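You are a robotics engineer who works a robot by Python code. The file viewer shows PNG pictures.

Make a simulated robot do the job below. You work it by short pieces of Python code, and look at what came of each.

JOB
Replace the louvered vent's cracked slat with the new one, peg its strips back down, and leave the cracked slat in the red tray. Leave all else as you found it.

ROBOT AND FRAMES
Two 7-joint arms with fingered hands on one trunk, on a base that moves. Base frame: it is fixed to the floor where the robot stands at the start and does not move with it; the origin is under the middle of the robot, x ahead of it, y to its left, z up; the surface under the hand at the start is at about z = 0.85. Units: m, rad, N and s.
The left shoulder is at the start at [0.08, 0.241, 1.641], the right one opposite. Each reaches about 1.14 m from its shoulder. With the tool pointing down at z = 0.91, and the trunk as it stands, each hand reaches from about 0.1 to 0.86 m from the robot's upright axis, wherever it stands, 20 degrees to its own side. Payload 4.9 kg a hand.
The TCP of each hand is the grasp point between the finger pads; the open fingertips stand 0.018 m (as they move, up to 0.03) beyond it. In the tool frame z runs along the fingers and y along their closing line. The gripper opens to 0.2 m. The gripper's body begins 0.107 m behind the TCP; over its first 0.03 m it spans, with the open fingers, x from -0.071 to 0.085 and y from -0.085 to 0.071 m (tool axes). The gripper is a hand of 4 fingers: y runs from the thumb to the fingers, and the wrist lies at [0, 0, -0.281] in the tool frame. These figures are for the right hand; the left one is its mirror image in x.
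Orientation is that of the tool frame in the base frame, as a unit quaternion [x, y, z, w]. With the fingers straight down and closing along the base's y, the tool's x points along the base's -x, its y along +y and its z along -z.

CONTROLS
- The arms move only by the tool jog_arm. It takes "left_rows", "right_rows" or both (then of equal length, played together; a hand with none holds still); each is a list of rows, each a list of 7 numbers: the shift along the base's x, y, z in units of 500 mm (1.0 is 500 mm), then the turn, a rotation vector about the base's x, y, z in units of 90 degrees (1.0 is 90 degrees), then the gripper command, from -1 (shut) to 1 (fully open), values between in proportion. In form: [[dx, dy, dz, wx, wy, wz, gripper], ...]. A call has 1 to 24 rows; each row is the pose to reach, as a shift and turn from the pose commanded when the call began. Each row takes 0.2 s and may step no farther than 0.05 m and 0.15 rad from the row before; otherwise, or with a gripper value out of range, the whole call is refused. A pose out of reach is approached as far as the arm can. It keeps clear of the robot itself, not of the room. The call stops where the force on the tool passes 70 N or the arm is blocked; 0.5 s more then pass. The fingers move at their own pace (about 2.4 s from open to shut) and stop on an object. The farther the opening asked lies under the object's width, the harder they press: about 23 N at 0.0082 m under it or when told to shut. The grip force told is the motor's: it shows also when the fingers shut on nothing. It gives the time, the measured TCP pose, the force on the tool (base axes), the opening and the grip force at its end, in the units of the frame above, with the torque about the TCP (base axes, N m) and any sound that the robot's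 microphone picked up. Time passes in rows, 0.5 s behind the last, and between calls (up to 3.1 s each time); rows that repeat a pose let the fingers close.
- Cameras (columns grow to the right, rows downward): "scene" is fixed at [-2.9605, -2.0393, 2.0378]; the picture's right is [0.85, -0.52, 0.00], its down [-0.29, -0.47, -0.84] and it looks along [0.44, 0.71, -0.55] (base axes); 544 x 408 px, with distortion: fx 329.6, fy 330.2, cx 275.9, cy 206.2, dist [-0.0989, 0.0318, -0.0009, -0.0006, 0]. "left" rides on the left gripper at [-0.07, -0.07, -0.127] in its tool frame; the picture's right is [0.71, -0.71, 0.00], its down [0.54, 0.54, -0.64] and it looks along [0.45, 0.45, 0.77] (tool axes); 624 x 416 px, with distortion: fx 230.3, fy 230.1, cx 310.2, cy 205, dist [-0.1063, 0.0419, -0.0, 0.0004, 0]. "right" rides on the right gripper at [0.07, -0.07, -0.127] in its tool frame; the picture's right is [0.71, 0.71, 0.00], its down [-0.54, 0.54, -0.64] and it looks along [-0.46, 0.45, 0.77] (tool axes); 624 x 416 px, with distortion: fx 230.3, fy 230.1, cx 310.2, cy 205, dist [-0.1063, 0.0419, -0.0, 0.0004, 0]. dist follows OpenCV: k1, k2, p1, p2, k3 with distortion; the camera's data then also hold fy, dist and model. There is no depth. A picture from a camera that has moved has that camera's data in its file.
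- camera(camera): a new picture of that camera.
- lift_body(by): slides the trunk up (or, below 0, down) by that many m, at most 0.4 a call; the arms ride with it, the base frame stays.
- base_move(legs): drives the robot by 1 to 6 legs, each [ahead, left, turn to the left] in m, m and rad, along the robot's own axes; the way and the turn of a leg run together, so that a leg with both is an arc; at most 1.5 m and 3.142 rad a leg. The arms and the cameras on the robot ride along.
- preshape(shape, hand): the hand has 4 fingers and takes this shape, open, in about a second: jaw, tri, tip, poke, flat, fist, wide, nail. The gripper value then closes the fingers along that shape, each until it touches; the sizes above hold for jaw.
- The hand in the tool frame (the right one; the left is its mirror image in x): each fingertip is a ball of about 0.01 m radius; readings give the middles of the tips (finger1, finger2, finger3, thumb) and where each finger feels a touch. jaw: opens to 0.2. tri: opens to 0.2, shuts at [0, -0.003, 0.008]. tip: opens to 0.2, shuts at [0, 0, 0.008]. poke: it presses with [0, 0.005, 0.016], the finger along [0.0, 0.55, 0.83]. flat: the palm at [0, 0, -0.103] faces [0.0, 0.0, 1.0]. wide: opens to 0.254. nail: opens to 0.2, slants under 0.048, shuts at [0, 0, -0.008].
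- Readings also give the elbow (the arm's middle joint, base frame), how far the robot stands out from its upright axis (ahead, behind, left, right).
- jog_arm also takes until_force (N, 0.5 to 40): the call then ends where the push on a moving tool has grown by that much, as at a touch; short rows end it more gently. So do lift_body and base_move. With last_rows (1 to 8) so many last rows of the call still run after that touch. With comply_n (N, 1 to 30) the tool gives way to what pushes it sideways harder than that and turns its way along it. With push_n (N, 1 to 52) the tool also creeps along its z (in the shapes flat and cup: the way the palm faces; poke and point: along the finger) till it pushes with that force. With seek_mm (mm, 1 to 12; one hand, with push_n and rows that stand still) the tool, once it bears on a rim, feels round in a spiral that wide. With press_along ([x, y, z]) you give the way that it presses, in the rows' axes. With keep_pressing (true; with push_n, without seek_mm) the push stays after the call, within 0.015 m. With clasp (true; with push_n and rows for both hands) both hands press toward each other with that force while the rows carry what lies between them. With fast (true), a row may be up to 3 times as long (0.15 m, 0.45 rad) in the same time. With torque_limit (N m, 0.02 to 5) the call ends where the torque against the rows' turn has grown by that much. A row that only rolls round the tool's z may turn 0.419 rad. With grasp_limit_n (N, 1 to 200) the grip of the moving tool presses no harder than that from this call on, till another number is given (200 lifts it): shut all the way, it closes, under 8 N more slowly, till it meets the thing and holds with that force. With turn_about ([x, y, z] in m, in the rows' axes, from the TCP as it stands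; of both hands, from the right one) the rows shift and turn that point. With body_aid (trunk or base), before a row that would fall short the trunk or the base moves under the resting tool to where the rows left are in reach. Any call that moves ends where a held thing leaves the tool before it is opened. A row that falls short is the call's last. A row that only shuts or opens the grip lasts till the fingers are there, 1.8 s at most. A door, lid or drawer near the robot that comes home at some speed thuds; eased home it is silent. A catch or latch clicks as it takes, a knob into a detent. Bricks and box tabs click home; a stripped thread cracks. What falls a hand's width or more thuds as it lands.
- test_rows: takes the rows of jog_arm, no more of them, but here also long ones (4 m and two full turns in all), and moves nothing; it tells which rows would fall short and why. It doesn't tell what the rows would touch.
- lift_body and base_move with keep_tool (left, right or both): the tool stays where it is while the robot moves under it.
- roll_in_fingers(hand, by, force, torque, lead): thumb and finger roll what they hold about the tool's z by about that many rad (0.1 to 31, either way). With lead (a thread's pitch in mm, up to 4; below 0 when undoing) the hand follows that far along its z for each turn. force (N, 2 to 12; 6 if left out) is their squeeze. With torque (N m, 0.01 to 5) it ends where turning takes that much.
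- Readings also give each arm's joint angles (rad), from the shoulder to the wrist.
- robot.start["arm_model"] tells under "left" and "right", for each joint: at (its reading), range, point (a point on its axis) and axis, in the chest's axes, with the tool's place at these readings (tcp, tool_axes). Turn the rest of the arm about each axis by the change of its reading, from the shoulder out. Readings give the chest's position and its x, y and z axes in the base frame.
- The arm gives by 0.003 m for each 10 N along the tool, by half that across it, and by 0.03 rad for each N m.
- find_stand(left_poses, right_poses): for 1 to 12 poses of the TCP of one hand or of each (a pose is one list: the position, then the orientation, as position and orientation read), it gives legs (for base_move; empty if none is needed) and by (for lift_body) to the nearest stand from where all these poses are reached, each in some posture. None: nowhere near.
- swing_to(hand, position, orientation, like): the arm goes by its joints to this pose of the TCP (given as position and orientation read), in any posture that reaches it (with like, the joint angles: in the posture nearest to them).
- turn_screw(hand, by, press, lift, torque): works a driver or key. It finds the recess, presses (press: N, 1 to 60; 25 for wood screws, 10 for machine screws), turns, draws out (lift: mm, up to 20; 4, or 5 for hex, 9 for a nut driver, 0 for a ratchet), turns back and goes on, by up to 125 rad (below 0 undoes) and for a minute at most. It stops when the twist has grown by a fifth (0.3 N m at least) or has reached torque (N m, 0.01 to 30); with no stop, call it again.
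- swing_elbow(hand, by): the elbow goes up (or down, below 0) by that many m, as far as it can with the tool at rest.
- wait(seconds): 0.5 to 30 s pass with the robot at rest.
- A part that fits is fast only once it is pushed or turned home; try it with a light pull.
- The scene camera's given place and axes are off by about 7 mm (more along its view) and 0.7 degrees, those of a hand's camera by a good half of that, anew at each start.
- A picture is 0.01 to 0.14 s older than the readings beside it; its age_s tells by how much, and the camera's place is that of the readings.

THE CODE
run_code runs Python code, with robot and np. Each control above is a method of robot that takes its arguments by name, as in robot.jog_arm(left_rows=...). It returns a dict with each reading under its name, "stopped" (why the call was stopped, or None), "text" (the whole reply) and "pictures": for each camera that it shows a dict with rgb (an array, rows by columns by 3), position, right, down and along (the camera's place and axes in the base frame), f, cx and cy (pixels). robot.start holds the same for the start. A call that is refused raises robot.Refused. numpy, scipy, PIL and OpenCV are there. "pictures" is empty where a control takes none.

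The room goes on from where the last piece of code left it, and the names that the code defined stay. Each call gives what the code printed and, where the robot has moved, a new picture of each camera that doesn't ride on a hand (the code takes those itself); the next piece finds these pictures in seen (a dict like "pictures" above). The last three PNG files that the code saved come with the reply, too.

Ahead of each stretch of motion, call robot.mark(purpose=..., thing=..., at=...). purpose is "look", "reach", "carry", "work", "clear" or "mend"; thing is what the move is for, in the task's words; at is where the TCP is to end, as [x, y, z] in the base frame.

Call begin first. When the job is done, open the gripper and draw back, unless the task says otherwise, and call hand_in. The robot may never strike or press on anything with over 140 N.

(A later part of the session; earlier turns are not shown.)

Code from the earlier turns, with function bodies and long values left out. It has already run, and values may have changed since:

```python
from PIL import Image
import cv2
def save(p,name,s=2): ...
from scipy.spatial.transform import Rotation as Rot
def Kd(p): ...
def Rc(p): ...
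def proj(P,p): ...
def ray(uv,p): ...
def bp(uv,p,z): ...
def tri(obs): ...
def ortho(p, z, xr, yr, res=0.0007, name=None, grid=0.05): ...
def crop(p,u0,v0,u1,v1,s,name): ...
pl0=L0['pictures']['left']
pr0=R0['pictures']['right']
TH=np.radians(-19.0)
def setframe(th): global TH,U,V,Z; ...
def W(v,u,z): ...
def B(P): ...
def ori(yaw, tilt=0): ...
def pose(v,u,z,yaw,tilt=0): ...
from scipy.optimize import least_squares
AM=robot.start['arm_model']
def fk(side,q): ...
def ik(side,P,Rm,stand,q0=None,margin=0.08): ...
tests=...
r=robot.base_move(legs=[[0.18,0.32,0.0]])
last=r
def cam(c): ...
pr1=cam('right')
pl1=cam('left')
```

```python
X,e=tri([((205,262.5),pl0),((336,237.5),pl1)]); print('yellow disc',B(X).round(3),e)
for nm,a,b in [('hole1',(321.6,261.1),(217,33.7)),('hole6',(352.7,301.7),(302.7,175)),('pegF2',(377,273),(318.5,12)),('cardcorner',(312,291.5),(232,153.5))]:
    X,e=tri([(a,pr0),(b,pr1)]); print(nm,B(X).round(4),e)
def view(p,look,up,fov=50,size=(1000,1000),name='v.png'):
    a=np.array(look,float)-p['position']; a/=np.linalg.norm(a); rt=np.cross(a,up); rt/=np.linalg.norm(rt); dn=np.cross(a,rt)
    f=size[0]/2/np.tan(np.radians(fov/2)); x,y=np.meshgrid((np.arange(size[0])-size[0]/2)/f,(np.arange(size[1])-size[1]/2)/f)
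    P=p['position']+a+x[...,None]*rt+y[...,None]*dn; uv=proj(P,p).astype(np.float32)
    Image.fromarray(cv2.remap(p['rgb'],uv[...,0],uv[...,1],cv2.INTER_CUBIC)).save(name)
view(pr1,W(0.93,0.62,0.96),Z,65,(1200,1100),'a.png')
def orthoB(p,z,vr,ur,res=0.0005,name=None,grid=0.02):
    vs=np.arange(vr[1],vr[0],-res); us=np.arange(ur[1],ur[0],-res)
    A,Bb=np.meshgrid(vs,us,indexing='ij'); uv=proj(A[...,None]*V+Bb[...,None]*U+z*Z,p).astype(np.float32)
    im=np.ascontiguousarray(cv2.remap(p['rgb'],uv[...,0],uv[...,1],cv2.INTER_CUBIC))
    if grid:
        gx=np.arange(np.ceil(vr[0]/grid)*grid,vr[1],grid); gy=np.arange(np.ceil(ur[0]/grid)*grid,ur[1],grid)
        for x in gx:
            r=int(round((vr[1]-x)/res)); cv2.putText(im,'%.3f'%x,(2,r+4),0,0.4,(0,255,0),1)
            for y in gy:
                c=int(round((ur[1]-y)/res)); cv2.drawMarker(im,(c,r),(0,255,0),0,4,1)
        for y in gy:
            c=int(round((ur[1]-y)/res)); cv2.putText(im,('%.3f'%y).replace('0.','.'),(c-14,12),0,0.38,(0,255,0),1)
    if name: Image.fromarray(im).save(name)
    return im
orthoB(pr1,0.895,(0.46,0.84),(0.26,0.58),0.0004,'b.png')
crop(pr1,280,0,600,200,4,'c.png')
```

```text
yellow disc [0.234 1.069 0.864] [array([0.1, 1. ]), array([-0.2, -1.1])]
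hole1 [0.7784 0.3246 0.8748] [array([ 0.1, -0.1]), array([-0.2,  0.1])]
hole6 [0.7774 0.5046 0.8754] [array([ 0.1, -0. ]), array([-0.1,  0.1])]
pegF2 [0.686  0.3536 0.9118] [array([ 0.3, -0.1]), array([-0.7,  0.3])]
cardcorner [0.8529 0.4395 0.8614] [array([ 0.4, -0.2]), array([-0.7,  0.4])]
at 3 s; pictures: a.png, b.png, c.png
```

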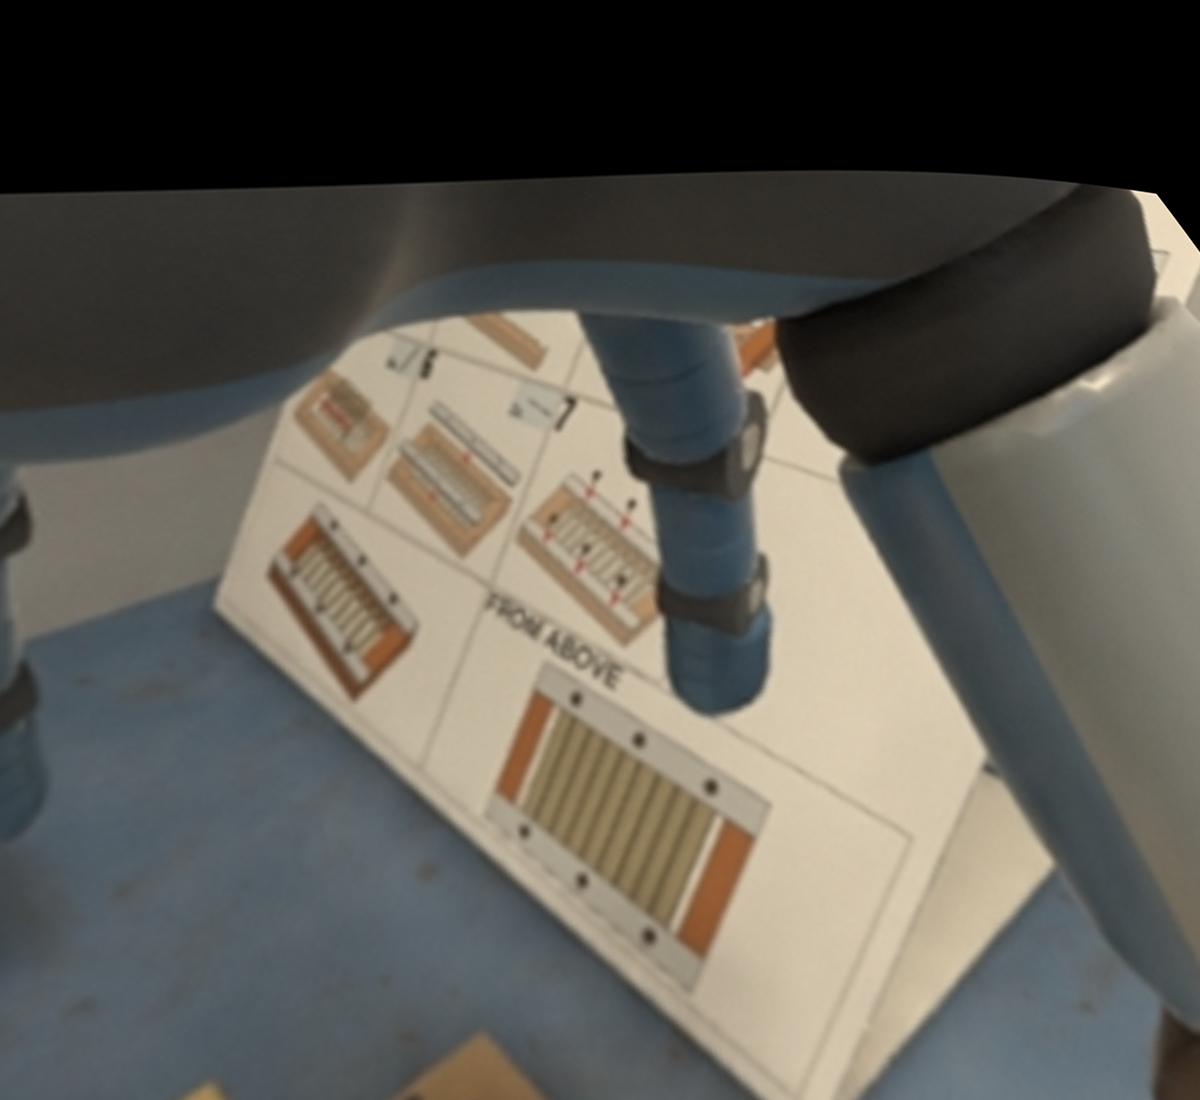

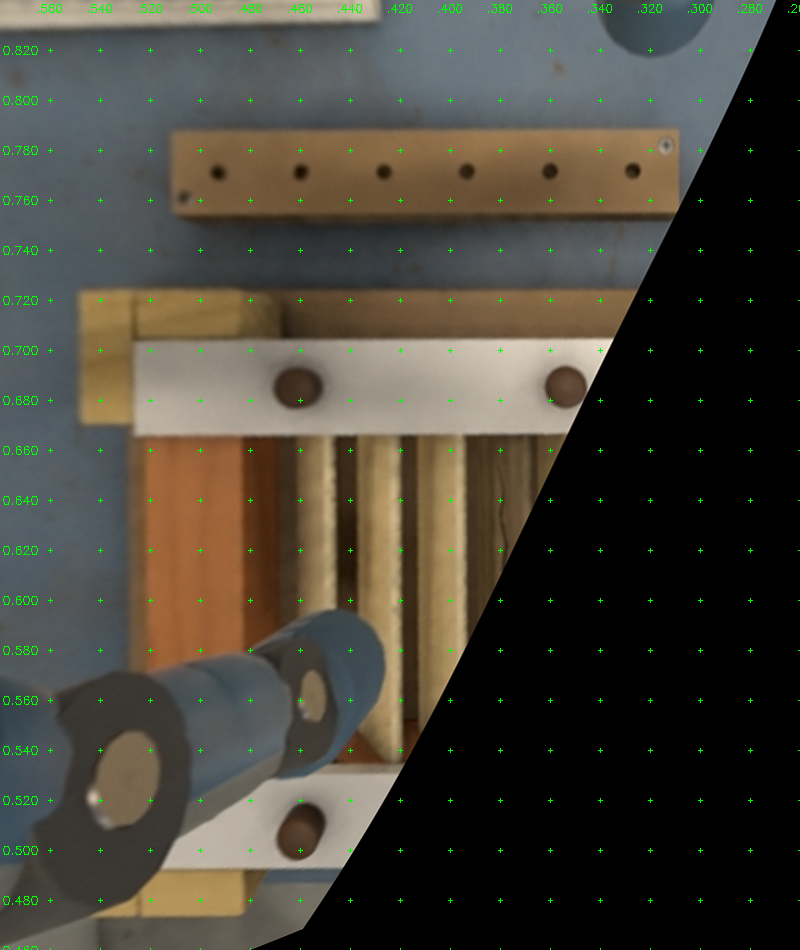

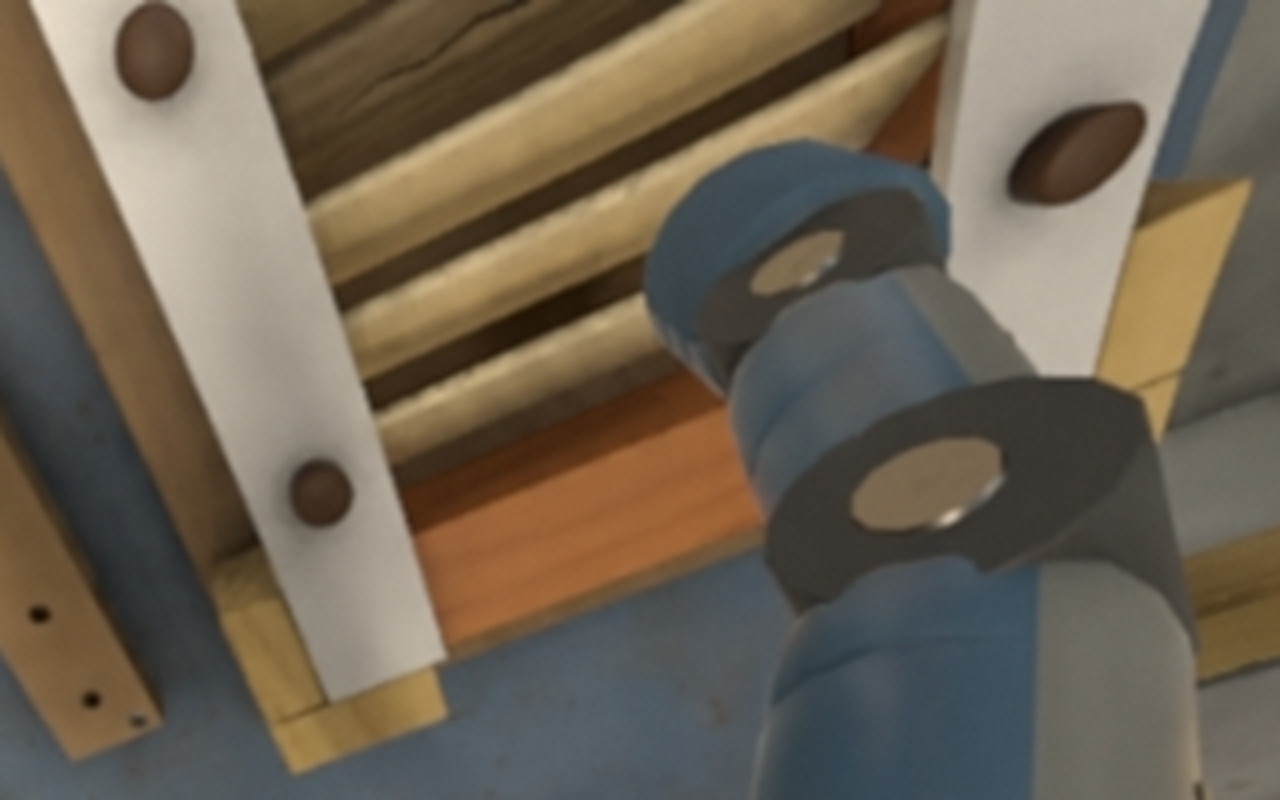

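```python
from scipy.spatial.transform import Slerp
state={}
def upd(r):
    global last
    if 'right_position' in r: last=r
    return r
def cur(side='right'): return np.array(last[side+'_position']),Rot.from_quat(last[side+'_orientation'])
def g_of(gap): return float(np.clip(gap/0.1-1,-1,1))
def brief(r,side='right'):
    P,R=np.array(r[side+'_position']),Rot.from_quat(r[side+'_orientation'])
    print('t',r['t'],'stop',r['stopped'],'| B',B(P).round(4),'z->',B(R.apply([0,0,1])).round(3),'y->',B(R.apply([0,1,0])).round(3),'| F',B(np.array(r[side+'_ft_force'])).round(1),'T',B(np.array(r[side+'_ft_torque'])).round(2),'| gap',r[side+'_finger_gap'],'gf',r[side+'_finger_force'])
    known=('t:','left_','right_position','right_orientation','right_ft','right_finger_gap','right_finger_force','right_shape','right_elbow','trunk','robot x','stands','chest')
    for l in r['text'].split('\n'):
        if not l.startswith(known): print('   ',l)
def mkrows(side,wps,vmax=0.045,wmax=0.13,acc=0.016,rnd=0.03,g0=None):
    # wps: list of (P,Rot,grip[,vmax for the leg]); corners rounded; returns rows
    P0,R0=cur(side); g0=state.get(side+'g',1.0) if g0 is None else g0
    pts=[(P0,R0,g0)]+[(np.array(w[0],float),w[1],w[2]) for w in wps]
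    D=[];vm=[]
    for i in range(len(wps)):
        (Pa,Ra,ga),(Pb,Rb,gb)=pts[i],pts[i+1]
        ra=(Ra*R0.inv()).as_rotvec(); rb=(Rb*R0.inv()).as_rotvec()
        L=max(np.linalg.norm(Pb-Pa),np.linalg.norm(rb-ra)*vmax/wmax,1e-3); n=max(2,int(L/0.0005))
        s=np.linspace(0,1,n+1)[(0 if i==0 else 1):,None]
        D.append(np.r_[Pa-P0,ra,ga]*(1-s)+np.r_[Pb-P0,rb,gb]*s); vm+= [wps[i][3] if len(wps[i])>3 else vmax]*len(s)
    D=np.vstack(D); vm=np.array(vm); k=int(rnd/0.0005/2)
    if k>0 and len(wps)>1:
        S=D.copy(); cs=np.vstack([np.zeros(7),np.cumsum(D,0)])
        for i in range(len(D)):
            h=min(k,i,len(D)-1-i); S[i]=(cs[i+h+1]-cs[i-h])/(2*h+1)
        D=S
    ds=np.maximum(np.maximum(np.linalg.norm(np.diff(D[:,:3],axis=0),axis=1),np.linalg.norm(np.diff(D[:,3:6],axis=0),axis=1)*vmax/wmax),1e-6)
    v=vm.copy(); v[0]=v[-1]=0.002
    for i in range(1,len(v)): v[i]=min(v[i],np.sqrt(v[i-1]**2+2*acc*ds[i-1]))
    for i in range(len(v)-2,-1,-1): v[i]=min(v[i],np.sqrt(v[i+1]**2+2*acc*ds[i]))
    T=np.r_[0,np.cumsum(ds/((v[1:]+v[:-1])/2))]; n=int(np.ceil(T[-1])); tt=np.arange(1,n+1)*T[-1]/n
    rows=np.stack([np.interp(tt,T,D[:,j]) for j in range(7)],1)
    rows[:,:3]/=0.5; rows[:,3:6]/=(np.pi/2); rows[:,6]=np.clip(rows[:,6],-1,1)
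    return rows
def play(side,rows,quiet=False,**kw):
    rows=np.array(rows,float); off=np.zeros(3); Roff=Rot.identity()
    while len(rows):
        ch=rows[:24].copy(); rest=rows[24:]; lastrow=ch[-1].copy()
        ch[:,:3]-=off; ch[:,3:6]=(Rot.from_rotvec(ch[:,3:6]*np.pi/2)*Roff.inv()).as_rotvec()/(np.pi/2)
        r=upd(robot.jog_arm(**{side+'_rows':ch.tolist()},**kw)); state[side+'g']=float(ch[-1,6])
        if r['stopped']: break
        off=lastrow[:3]; Roff=Rot.from_rotvec(lastrow[3:6]*np.pi/2); rows=rest
    if not quiet: brief(r,side)
    return r
def go(wps,side='right',test=False,mk={},**kw):
    rows=mkrows(side,wps,**mk)
    if test:
        print(len(rows),'rows',robot.test_rows(**{side+'_rows':rows[np.unique(np.linspace(0,len(rows)-1,min(24,len(rows))).round().astype(int))].tolist()})['text']); return
    return play(side,rows,**kw)
print(last.keys())
v_=ray((162.5,222.5),pr1)[0]; t=(0.44-pr1['position']@U)/(v_@U); print('card edge',B(pr1['position']+t*v_))
d=V*np.cos(np.radians(40))+U*np.sin(np.radians(40))
Rl=Rot.from_rotvec(np.cross(-Z,d)*np.radians(27))*ori(-5)
Pl=W(0.67,0.39,1.05)
go([(Pl,Rl,1)],test=True)
robot.mark(purpose='look',thing='instruction card of the vent',at=Pl.tolist())
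go([(Pl,Rl,1)])
pr2=cam('right'); save(pr2,'r.png'); view(pr2,W(0.93,0.60,0.99),Z,60,(1300,1200),'a.png')
```

```text
dict_keys(['stopped', 'text', 't', 'left_position', 'left_orientation', 'left_ft_force', 'left_ft_torque', 'left_finger_gap', 'left_finger_force', 'left_shape', 'left_fingertips', 'left_joint angles', 'left_elbow', 'right_position', 'right_orientation', 'right_ft_force', 'right_ft_torque', 'right_finger_gap', 'right_finger_force', 'right_shape', 'right_fingertips', 'right_joint angles', 'right_elbow', 'trunk travel left (down, up)', 'robot x, y, heading', 'stands out', 'chest position', 'chest axes', 'pictures'])
card edge [0.91554976 0.44       0.965988  ]
8 rows every row is in reach
right fingertips at the last pose, as now bent (base frame): [[0.671, 0.201, 1.008], [0.799, 0.25, 1.078], [0.855, 0.106, 1.078], [0.726, 0.056, 1.008]]
t 5.1 stop None | B [0.6694 0.3918 1.0505] z-> [ 0.35   0.292 -0.89 ] y-> [0.025 0.947 0.321] | F [0.7 0.4 0.4] T [ 0.   -0.01 -0.01] | gap 0.1999 gf 0.0
    right_fingertips: [[0.1092, -0.0009, 0.008], [0.0, 0.1089, 0.0086], [-0.1092, 0.0007, 0.0077], [0.0001, -0.11, 0.0078]]
    right_joint angles: [0.005, -0.129, -0.045, 2.068, 0.138, -1.485, -1.091]
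    right joints allow a turn about the tool's z of: [4.189, -1.92]
at 5 s; pictures: scene, r.png, a.png
```

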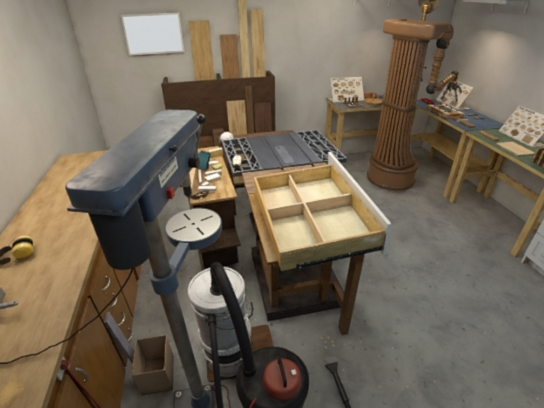

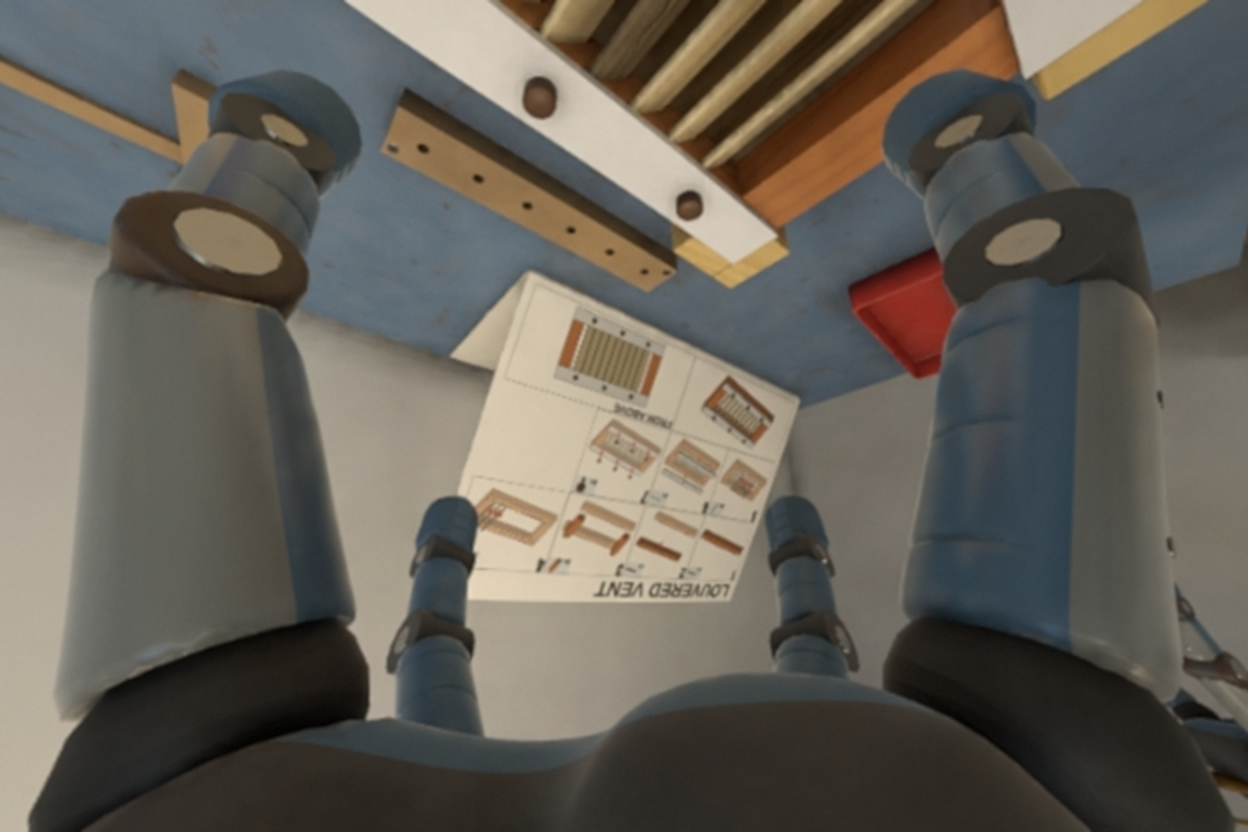

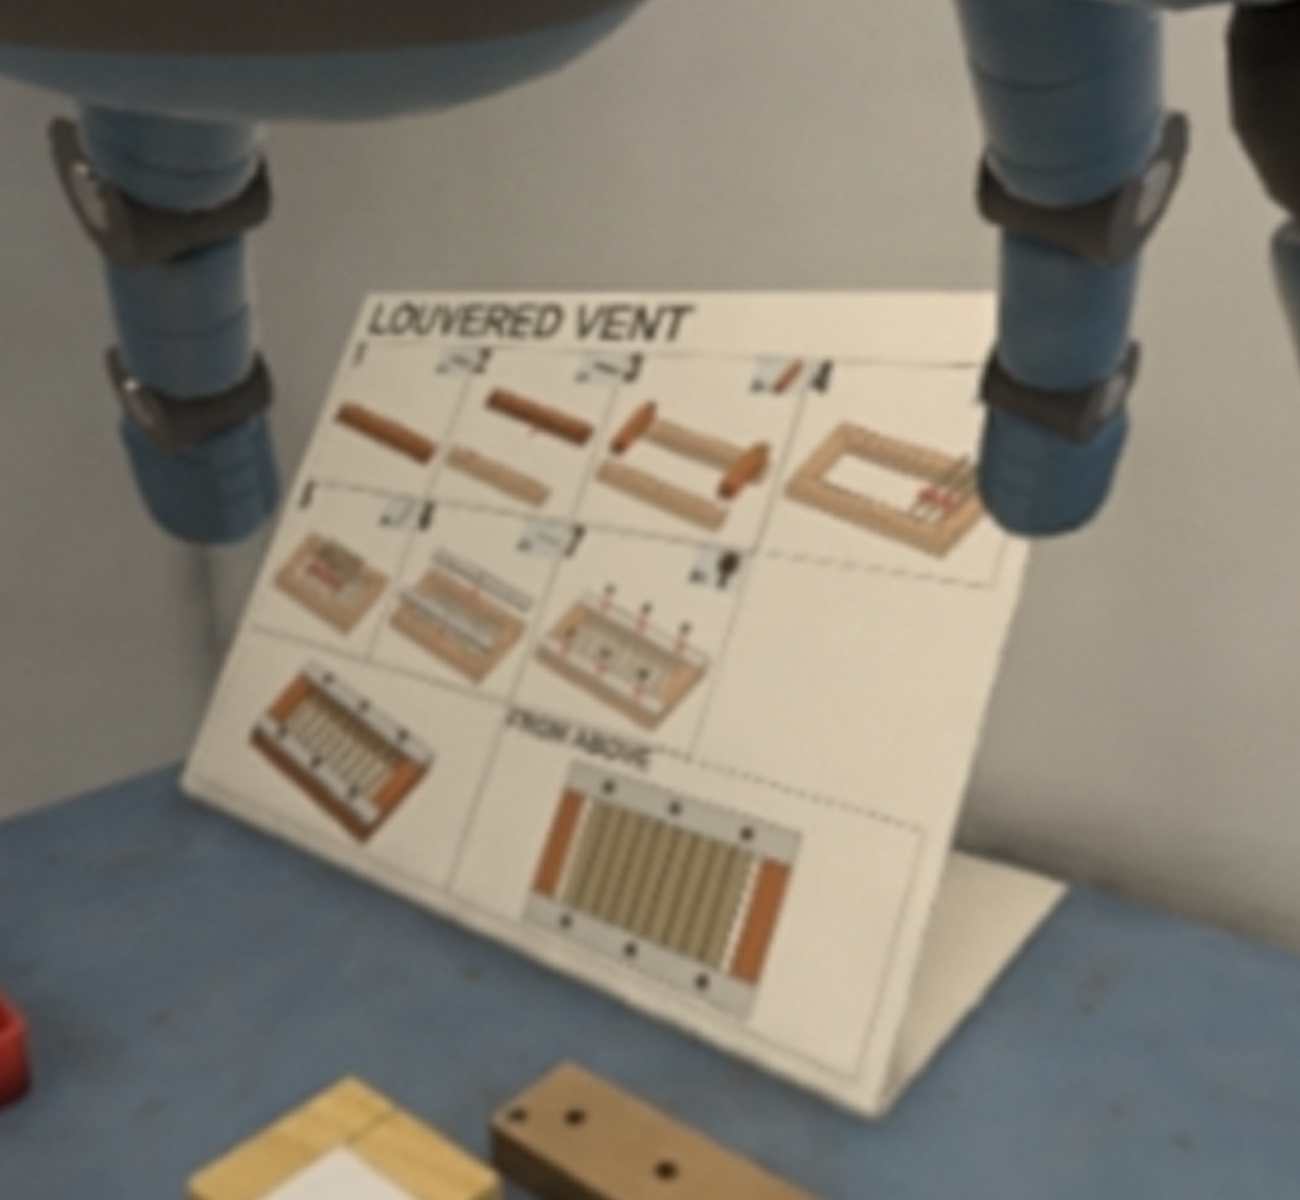

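```python
Ph=W(0.518,0.452,0.975)
robot.mark(purpose='reach',thing='peg of the near strip',at=W(0.518,0.452,0.905).tolist())
r=upd(robot.preshape(shape='nail',hand='right')); brief(r); state['rightg']=1.0
go([(Ph,ori(-90),g_of(0.03))],test=True)
go([(Ph,ori(-90),g_of(0.03))])
pr3=cam('right'); save(pr3,'r.png'); orthoB(pr3,0.90,(0.46,0.84),(0.12,0.58),0.0004,'b.png')
```

```text
t 6.0 stop None | B [0.6696 0.3919 1.0505] z-> [ 0.35   0.29  -0.891] y-> [0.026 0.947 0.319] | F [0.3 0.6 0.8] T [ 0.   -0.01  0.  ] | gap 0.1999 gf 0.1
    right_fingertips: [[0.1437, 0.0001, -0.0108], [0.0, 0.1089, 0.0086], [-0.1437, 0.0, -0.0105], [0.0001, -0.11, 0.0078]]
    right_joint angles: [0.005, -0.127, -0.045, 2.068, 0.138, -1.485, -1.091]
15 rows every row is in reach
right fingertips at the last pose, as now bent (base frame): [[0.683, 0.394, 0.986], [0.739, 0.222, 0.967], [0.589, 0.122, 0.986], [0.532, 0.294, 0.967]]
t 9.5 stop None | B [0.5165 0.4509 0.975 ] z-> [ 0.  0. -1.] y-> [ 1.    -0.001  0.   ] | F [-0.3  0.2  0. ] T [ 0.03  0.06 -0.01] | gap 0.031 gf 0.1
    right_fingertips: [[0.1446, -0.0002, -0.0115], [-0.0006, 0.0251, -0.0082], [-0.1448, -0.0001, -0.0118], [0.0, -0.026, -0.0079]]
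    right_joint angles: [-0.047, -0.087, -0.346, 1.909, -0.031, -1.826, 0.721]
    right joints allow a turn about the tool's z of: [2.269, -3.665]
at 9 s; pictures: scene, r.png, b.png
```

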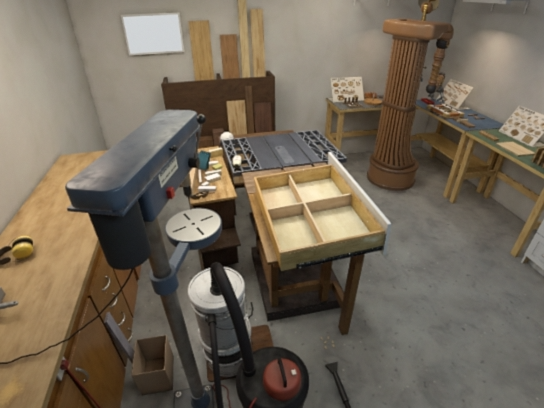

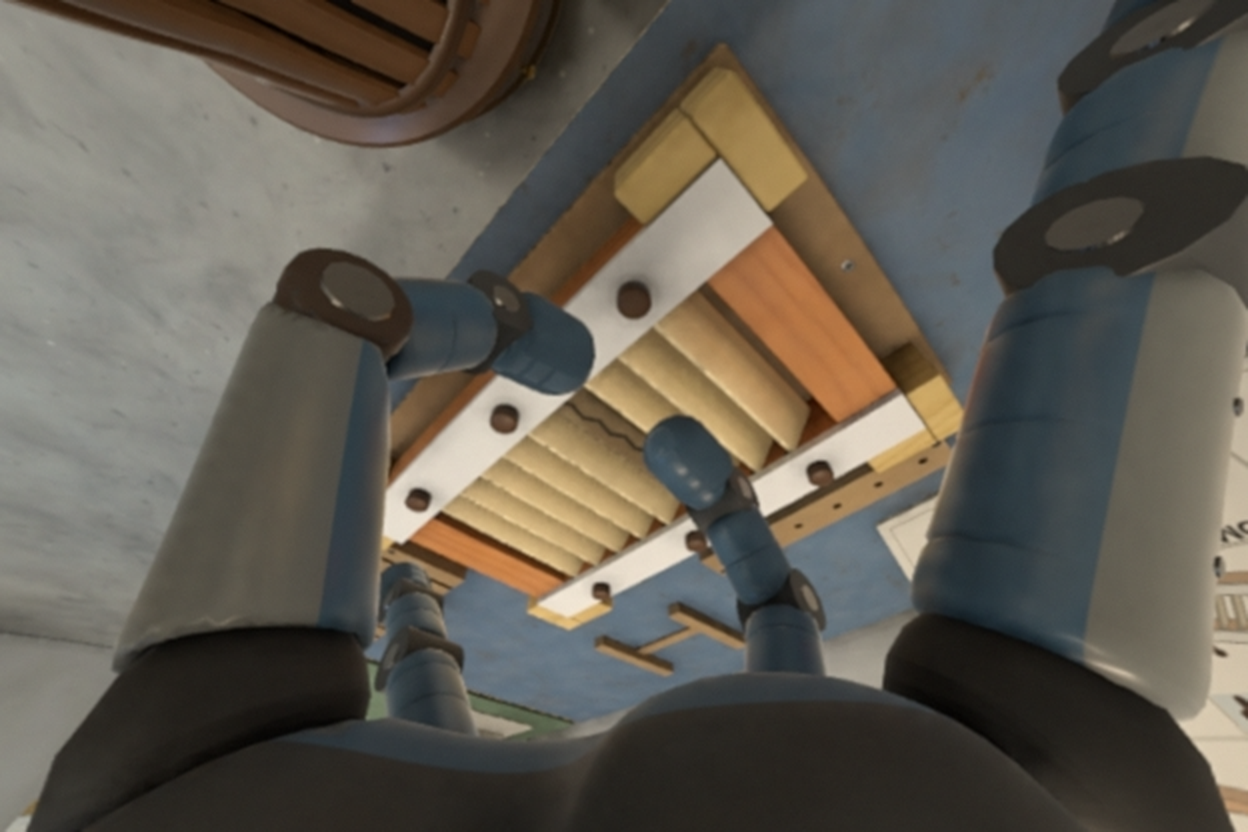

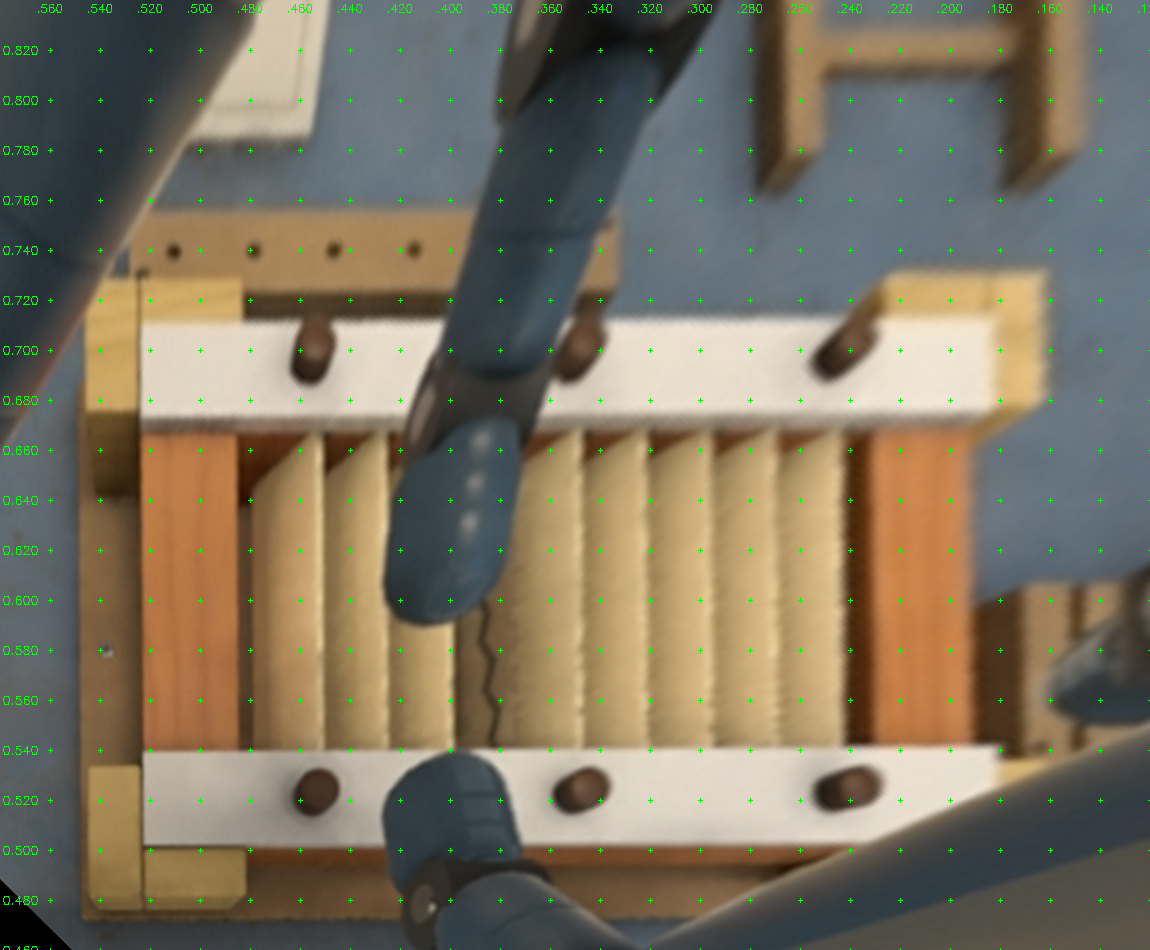

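```python
def zoom(p,u0,v0,u1,v1,s,name=None,step=10,marks=None,gain=1.0):
    im=cv2.resize(p['rgb'][v0:v1,u0:u1],None,fx=s,fy=s,interpolation=cv2.INTER_CUBIC)
    im=np.ascontiguousarray(np.clip(im*float(gain),0,255).astype(np.uint8))
    for u in range(-(-u0//step)*step,u1,step):
        c=int(round((u-u0+0.5)*s-0.5)); cv2.line(im,(c,0),(c,6),(0,255,0),1); cv2.putText(im,str(u),(c-12,18),0,0.38,(0,255,0),1)
    for v in range(-(-v0//step)*step,v1,step):
        c=int(round((v-v0+0.5)*s-0.5)); cv2.line(im,(0,c),(6,c),(0,255,0),1); cv2.putText(im,str(v),(8,c+4),0,0.38,(0,255,0),1)
    if marks is not None:
        for m in np.array(marks).reshape(-1,2): cv2.circle(im,(int(round((m[0]-u0+0.5)*s-0.5)),int(round((m[1]-v0+0.5)*s-0.5))),1,(255,0,0),-1)
    if name: Image.fromarray(im).save(name)
    return im
def blob(p,uv,rad=4,sign=-1):
    g=p['rgb'].astype(float).mean(2); c=np.array(uv,float)
    for it in range(6):
        u0,v0=int(round(c[0])),int(round(c[1])); R=int(rad+3)
        yy,xx=np.mgrid[v0-R:v0+R+1,u0-R:u0+R+1]; pat=g[v0-R:v0+R+1,u0-R:u0+R+1]; d=np.hypot(xx-c[0],yy-c[1])
        bg=np.median(pat[(d>rad-0.5)&(d<rad+1)]); w=np.clip(sign*(pat-bg),0,None)*(d<=rad); w=np.clip(w-0.25*w.max(),0,None)
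        c=np.array([(w*xx).sum(),(w*yy).sum()])/w.sum()
    return c
holes0=[W(0.7784-0.0002*i,0.3246+0.036*i,0.875) for i in range(6)]
pics={'0':pr0,'1':pr1,'2':pr2,'3':pr3}; OBS={}
for k,p in pics.items():
    for i,h in enumerate(holes0):
        if k=='3' and i<2: continue
        uv=proj(h,p); c=blob(p,uv,rad=5.5 if k=='1' else (4 if k=='2' else 3)); OBS.setdefault('h%d'%i,{})[k]=c; print(k,i,uv.round(1),c.round(2))
zoom(pr3,290,10,490,250,5,'a.png'); zoom(pr3,180,190,380,350,6,'b.png'); zoom(pr2,240,0,560,160,4,'c.png')
```

```text
0 0 [321.7 261.2] [321.19 260.69]
0 1 [329.1 270.9] [328.59 270.45]
0 2 [335.9 279.6] [335.41 279.44]
0 3 [342.  287.6] [341.49 287.16]
0 4 [347.6 294.9] [347.23 294.61]
0 5 [352.7 301.5] [352.47 301.27]
1 0 [216.7  33.8] [216.63  33.54]
1 1 [238.9  70.3] [238.98  69.89]
1 2 [258.  101.7] [258.04 101.33]
1 3 [274.8 129.2] [274.85 128.86]
1 4 [289.5 153.5] [289.44 153.26]
1 5 [302.5 174.9] [302.46 174.54]
2 0 [210.6  77.4] [211.03  73.85]
2 1 [238.1  92.3] [238.61  88.89]
2 2 [262.5 105.6] [263.17 102.47]
2 3 [284.2 117.5] [285.02 114.66]
2 4 [303.6 128.3] [304.49 125.68]
2 5 [320.9 138.1] [321.79 135.39]
3 2 [396.9 264.2] [398.74 262.52]
3 3 [415.9 254.5] [418.12 252.6 ]
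3 4 [436.4 243.9] [438.8  241.81]
3 5 [458.5 232.3] [460.99 230.04]
at 9 s; pictures: a.png, b.png, c.png
```

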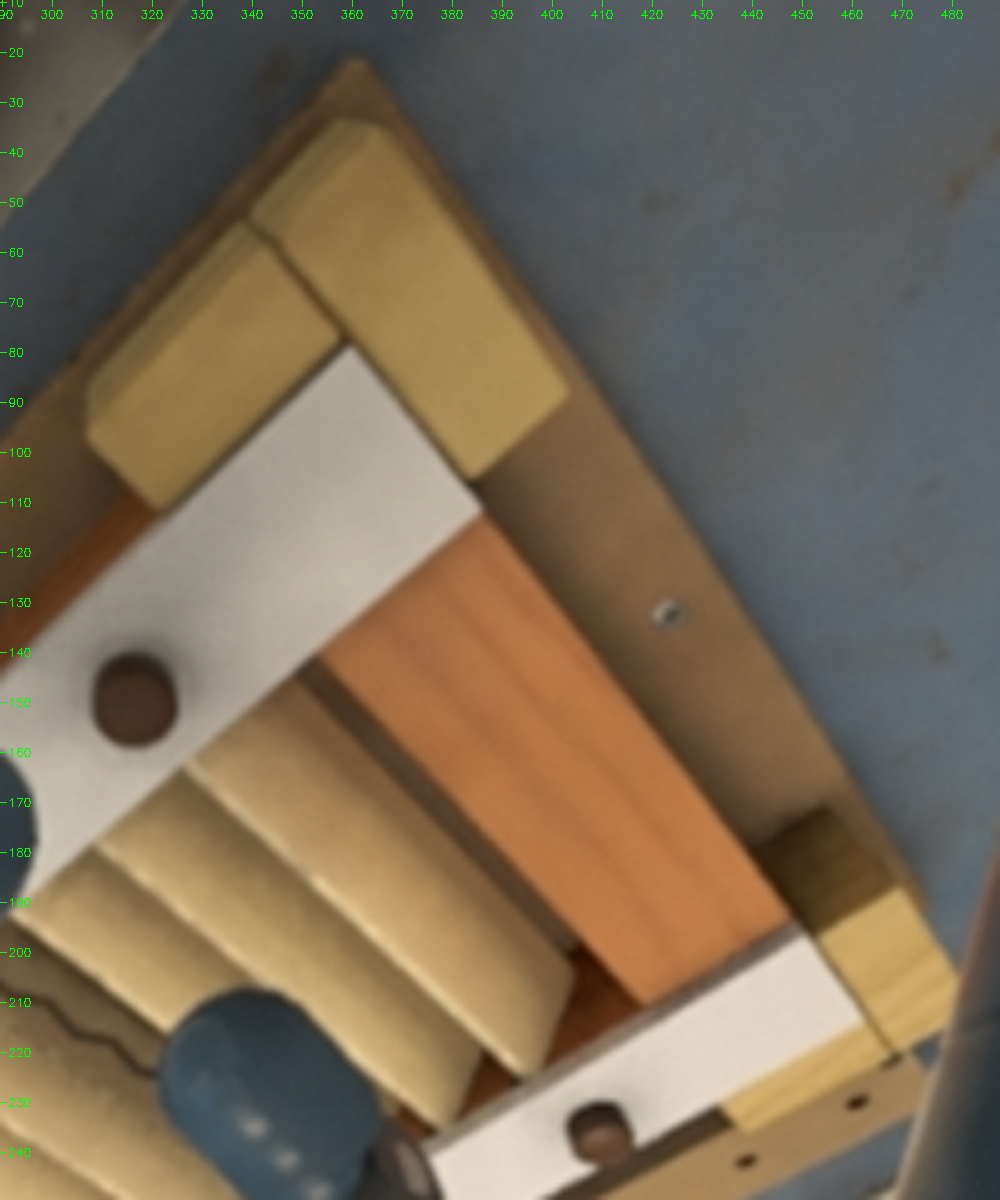

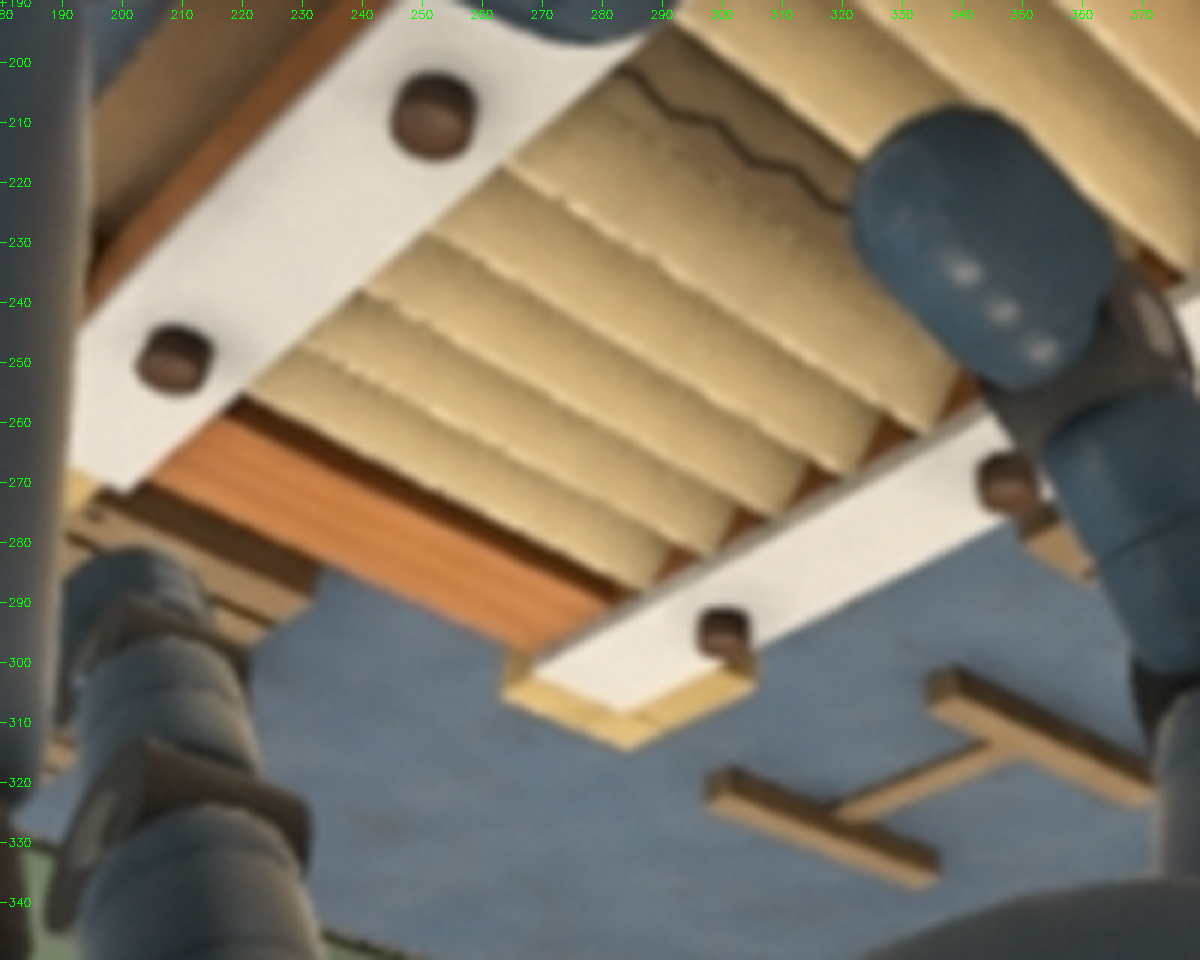

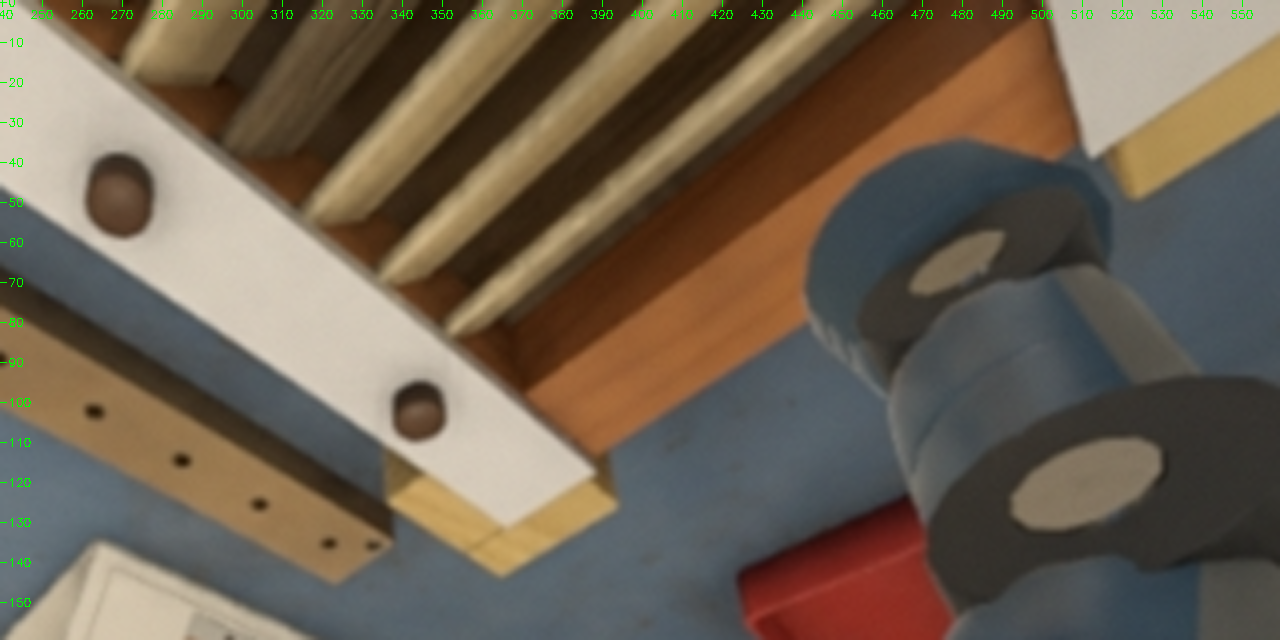

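```python
OBS.update({'Fi+':{'1':(390.6,163.9),'2':(388.6,117.4),'3':(450.2,195.8)},'Fo+':{'1':(362.4,175.1),'2':(366.6,131.6),'3':(462.6,213.8)},
 'Ni+':{'2':(512.1,39.4),'3':(386.4,111.6)},'Fi-':{'0':(355.6,201.6),'3':(268.1,301.9)},'Fo-':{'0':(330.4,210.6),'3':(283.9,308.4)},'Ni-':{'0':(457.2,163.6),'3':(200.9,271.9)},
 'card':{'0':(311.8,291.0),'1':(231.7,153.0),'2':(264.3,134.6)},'blk':{'1':(353.4,192.9),'2':(364.9,143.9)}})
MOUNT=np.zeros(6)
def fix(p,m=None,d=None):
    m=MOUNT if m is None else m; R=Rc(p); q=dict(p)
    q['position']=p['position']+m[:3]@R; R2=Rot.from_rotvec(m[3:]).as_matrix()@R
    if d is not None: q['position']=q['position']+d[:3]; R2=R2@Rot.from_rotvec(d[3:]).as_matrix()
    q['right'],q['down'],q['along']=R2; return q
def BA(verbose=True):
    names=list(OBS); keys=list(pics); X0=np.array([tri([(uv,fix(pics[k])) for k,uv in OBS[n].items()])[0] for n in names])
    def f(x):
        m=x[:6]; D=x[6:6+6*len(keys)].reshape(-1,6); X=x[6+6*len(keys):].reshape(-1,3); res=[m[:3]/0.003,m[3:]/0.005,(D[:,:3]/0.0003).ravel(),(D[:,3:]/0.0008).ravel()]
        for j,k in enumerate(keys):
            idx=[i for i,n in enumerate(names) if k in OBS[n]]
            if idx: res.append(((proj(X[idx],fix(pics[k],m,D[j]))-np.array([OBS[names[i]][k] for i in idx]))/np.array([0.15 if names[i][0] in 'hs' else 0.4 for i in idx])[:,None]).ravel())
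        return np.concatenate(res)
    s=least_squares(f,np.r_[MOUNT,np.zeros(6*len(keys)),X0.ravel()],x_scale=1e-3,loss='soft_l1',f_scale=2)
    C=np.linalg.inv(s.jac.T@s.jac); X=s.x[6+6*len(keys):].reshape(-1,3)
    if verbose:
        print('mount',(s.x[:6]*1000).round(1),'sd',(np.sqrt(np.diag(C))[:6]*1000).round(1),'rms',np.sqrt(np.mean(s.fun**2)).round(2))
        print((s.x[6:6+6*len(keys)].reshape(-1,6)*1000).round(1))
        for n,x in zip(names,X): print(n,B(x).round(4))
    return s.x[:6],dict(zip(names,X)),dict(zip(keys,s.x[6:6+6*len(keys)].reshape(-1,6)))
MOUNT,PT,DD=BA()
```

```text
mount [-1.5 -1.8  6.4 -1.2 -2.   0.2] sd [0.7 0.9 0.8 1.8 2.  1.5] rms 0.42
[[-0.  -0.  -0.1  0.4 -0.4 -0.1]
 [-0.   0.   0.1 -0.1 -0.  -0.2]
 [ 0.1 -0.   0.  -0.2  0.1  0.6]
 [-0.   0.   0.   0.2  0.2 -0.4]]
h0 [0.7809 0.3261 0.8672]
h1 [0.7805 0.3622 0.8671]
h2 [0.7803 0.3984 0.8671]
h3 [0.7801 0.4347 0.8668]
h4 [0.78   0.471  0.8669]
h5 [0.7796 0.5071 0.8667]
Fi+ [0.6692 0.5217 0.8977]
Fo+ [0.7046 0.5212 0.8997]
Ni+ [0.5381 0.5203 0.8991]
Fi- [0.6716 0.1894 0.8993]
Fo- [0.7078 0.1899 0.8988]
Ni- [0.5416 0.1877 0.899 ]
card [0.8551 0.4418 0.8522]
blk [0.7235 0.5425 0.8986]
at 9 s; pictures: none, as the robot has not moved
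```

```python
from scipy.ndimage import map_coordinates, gaussian_filter1d
from scipy.spatial import ConvexHull
setframe(np.radians(-18.5))
for n in PT: print(n,B(PT[n]).round(4),end='; ')
print()
def F(k): return fix(pics[k],MOUNT,DD.get(k))
def samp(p,uv):
    g=p['rgb'].astype(float); return np.stack([map_coordinates(g[...,c],[uv[...,1],uv[...,0]],order=3,mode='nearest') for c in range(3)],-1)
ANG=np.linspace(0,2*np.pi,48,endpoint=False)
def cylpts(c,r,z0,z1):
    ring=np.stack([np.cos(ANG),np.sin(ANG),0*ANG],1)*r; c=np.array([c[0],c[1],0]); return np.vstack([c+ring+Z*z0,c+ring+Z*z1])
def peg_edges(p,c,r,z0,z1,minbg=130,rng=3.5):
    uv=proj(cylpts(c,r,z0,z1),p); out=[]; m=uv.mean(0)
    if not(10<m[0]<614 and 6<m[1]<405): return out
    h=ConvexHull(uv)
    for a in np.linspace(0,2*np.pi,28,endpoint=False):
        d=np.array([np.cos(a),np.sin(a)]); den=h.equations[:,:2]@d; t=-(h.equations[:,:2]@m+h.equations[:,2])/np.where(den>1e-9,den,np.nan); j=np.nanargmin(t); n=h.equations[j,:2]; q=m+d*t[j]
        s=np.arange(-rng,rng+0.01,0.25); L=q+s[:,None]*n
        if L[:,1].min()<0: continue
        col=samp(p,L); g=col.mean(1)
        if g[-1]<minbg*0.75 or col[-1,2]<0.8*col[-1,0] or col[-1,2]>1.1*col[-1,0] or g[-1]-g[0]<30: continue
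        dg=gaussian_filter1d(g,2,order=1,mode='nearest'); i=dg.argmax()
        if i<2 or i>len(s)-3: continue
        o=0.5*(dg[i-1]-dg[i+1])/(dg[i-1]-2*dg[i]+dg[i+1]); out.append(q+(s[i]+o*0.25)*n)
    return out
def hulldist(uv,E):
    h=ConvexHull(uv); return (np.array(E)@h.equations[:,:2].T+h.equations[:,2]).max(1)
PEG={'N1':W(0.525,0.249,0),'N2':W(0.525,0.35,0),'N3':W(0.525,0.452,0),'F1':W(0.691,0.249,0),'F2':W(0.691,0.35,0),'F3':W(0.691,0.452,0)}
PEG={k:v[:2] for k,v in PEG.items()}; rP,zT,zS=0.008,0.909,0.899
vis={'N1':'3','N2':'3','N3':'13','F1':'03','F2':'0123','F3':'123'}
for it in range(3):
    E={(n,k):peg_edges(F(k),PEG[n],rP,zS,zT) for n in PEG for k in vis[n]}; E={a:b for a,b in E.items() if len(b)>3}
    def f(x):
        return np.concatenate([hulldist(proj(cylpts(x[2*list(PEG).index(n):][:2],x[12],x[14],x[13]),F(k)),e) for (n,k),e in E.items()])
    s=least_squares(f,np.r_[np.concatenate(list(PEG.values())),rP,zT,zS],x_scale=1e-3,loss='soft_l1',f_scale=0.3,diff_step=1e-5)
    PEG={n:s.x[2*i:2*i+2] for i,n in enumerate(PEG)}; rP,zT,zS=s.x[12:]
print({a:len(b) for a,b in E.items()},np.sqrt(np.mean(s.fun**2)))
for n in PEG: print(n,B(np.r_[PEG[n],0]).round(4))
print(rP,zT,zS)
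zoom(pr3,180,120,440,320,5,'a.png',marks=np.vstack([proj(cylpts(PEG[n],rP,zS,zT)[::2],F('3')) for n in PEG]))
```

```text
h0 [0.7837 0.3193 0.8672]; h1 [0.7837 0.3554 0.8671]; h2 [0.7837 0.3916 0.8671]; h3 [0.7839 0.4279 0.8668]; h4 [0.784  0.4642 0.8669]; h5 [0.784  0.5003 0.8667]; Fi+ [0.6737 0.5158 0.8977]; Fo+ [0.7091 0.515  0.8997]; Ni+ [0.5426 0.5156 0.8991]; Fi- [0.6732 0.1836 0.8993]; Fo- [0.7094 0.1837 0.8988]; Ni- [0.5433 0.1829 0.899 ]; card [0.8589 0.4343 0.8522]; blk [0.7282 0.5362 0.8986]; 
{('N1', '3'): 28, ('N2', '3'): 28, ('N3', '1'): 28, ('N3', '3'): 28, ('F1', '0'): 28, ('F1', '3'): 20, ('F2', '0'): 24, ('F2', '1'): 23, ('F2', '2'): 28, ('F2', '3'): 12, ('F3', '1'): 28, ('F3', '2'): 28, ('F3', '3'): 19} 0.20670866675236746
N1 [0.524  0.2487 0.    ]
N2 [0.5241 0.3495 0.    ]
N3 [0.5245 0.4503 0.    ]
F1 [0.6912 0.249  0.    ]
F2 [0.6912 0.3497 0.    ]
F3 [0.6913 0.4501 0.    ]
0.007678162728319566 0.9078572913336014 0.9002977657716944
at 9 s; pictures: a.png
```

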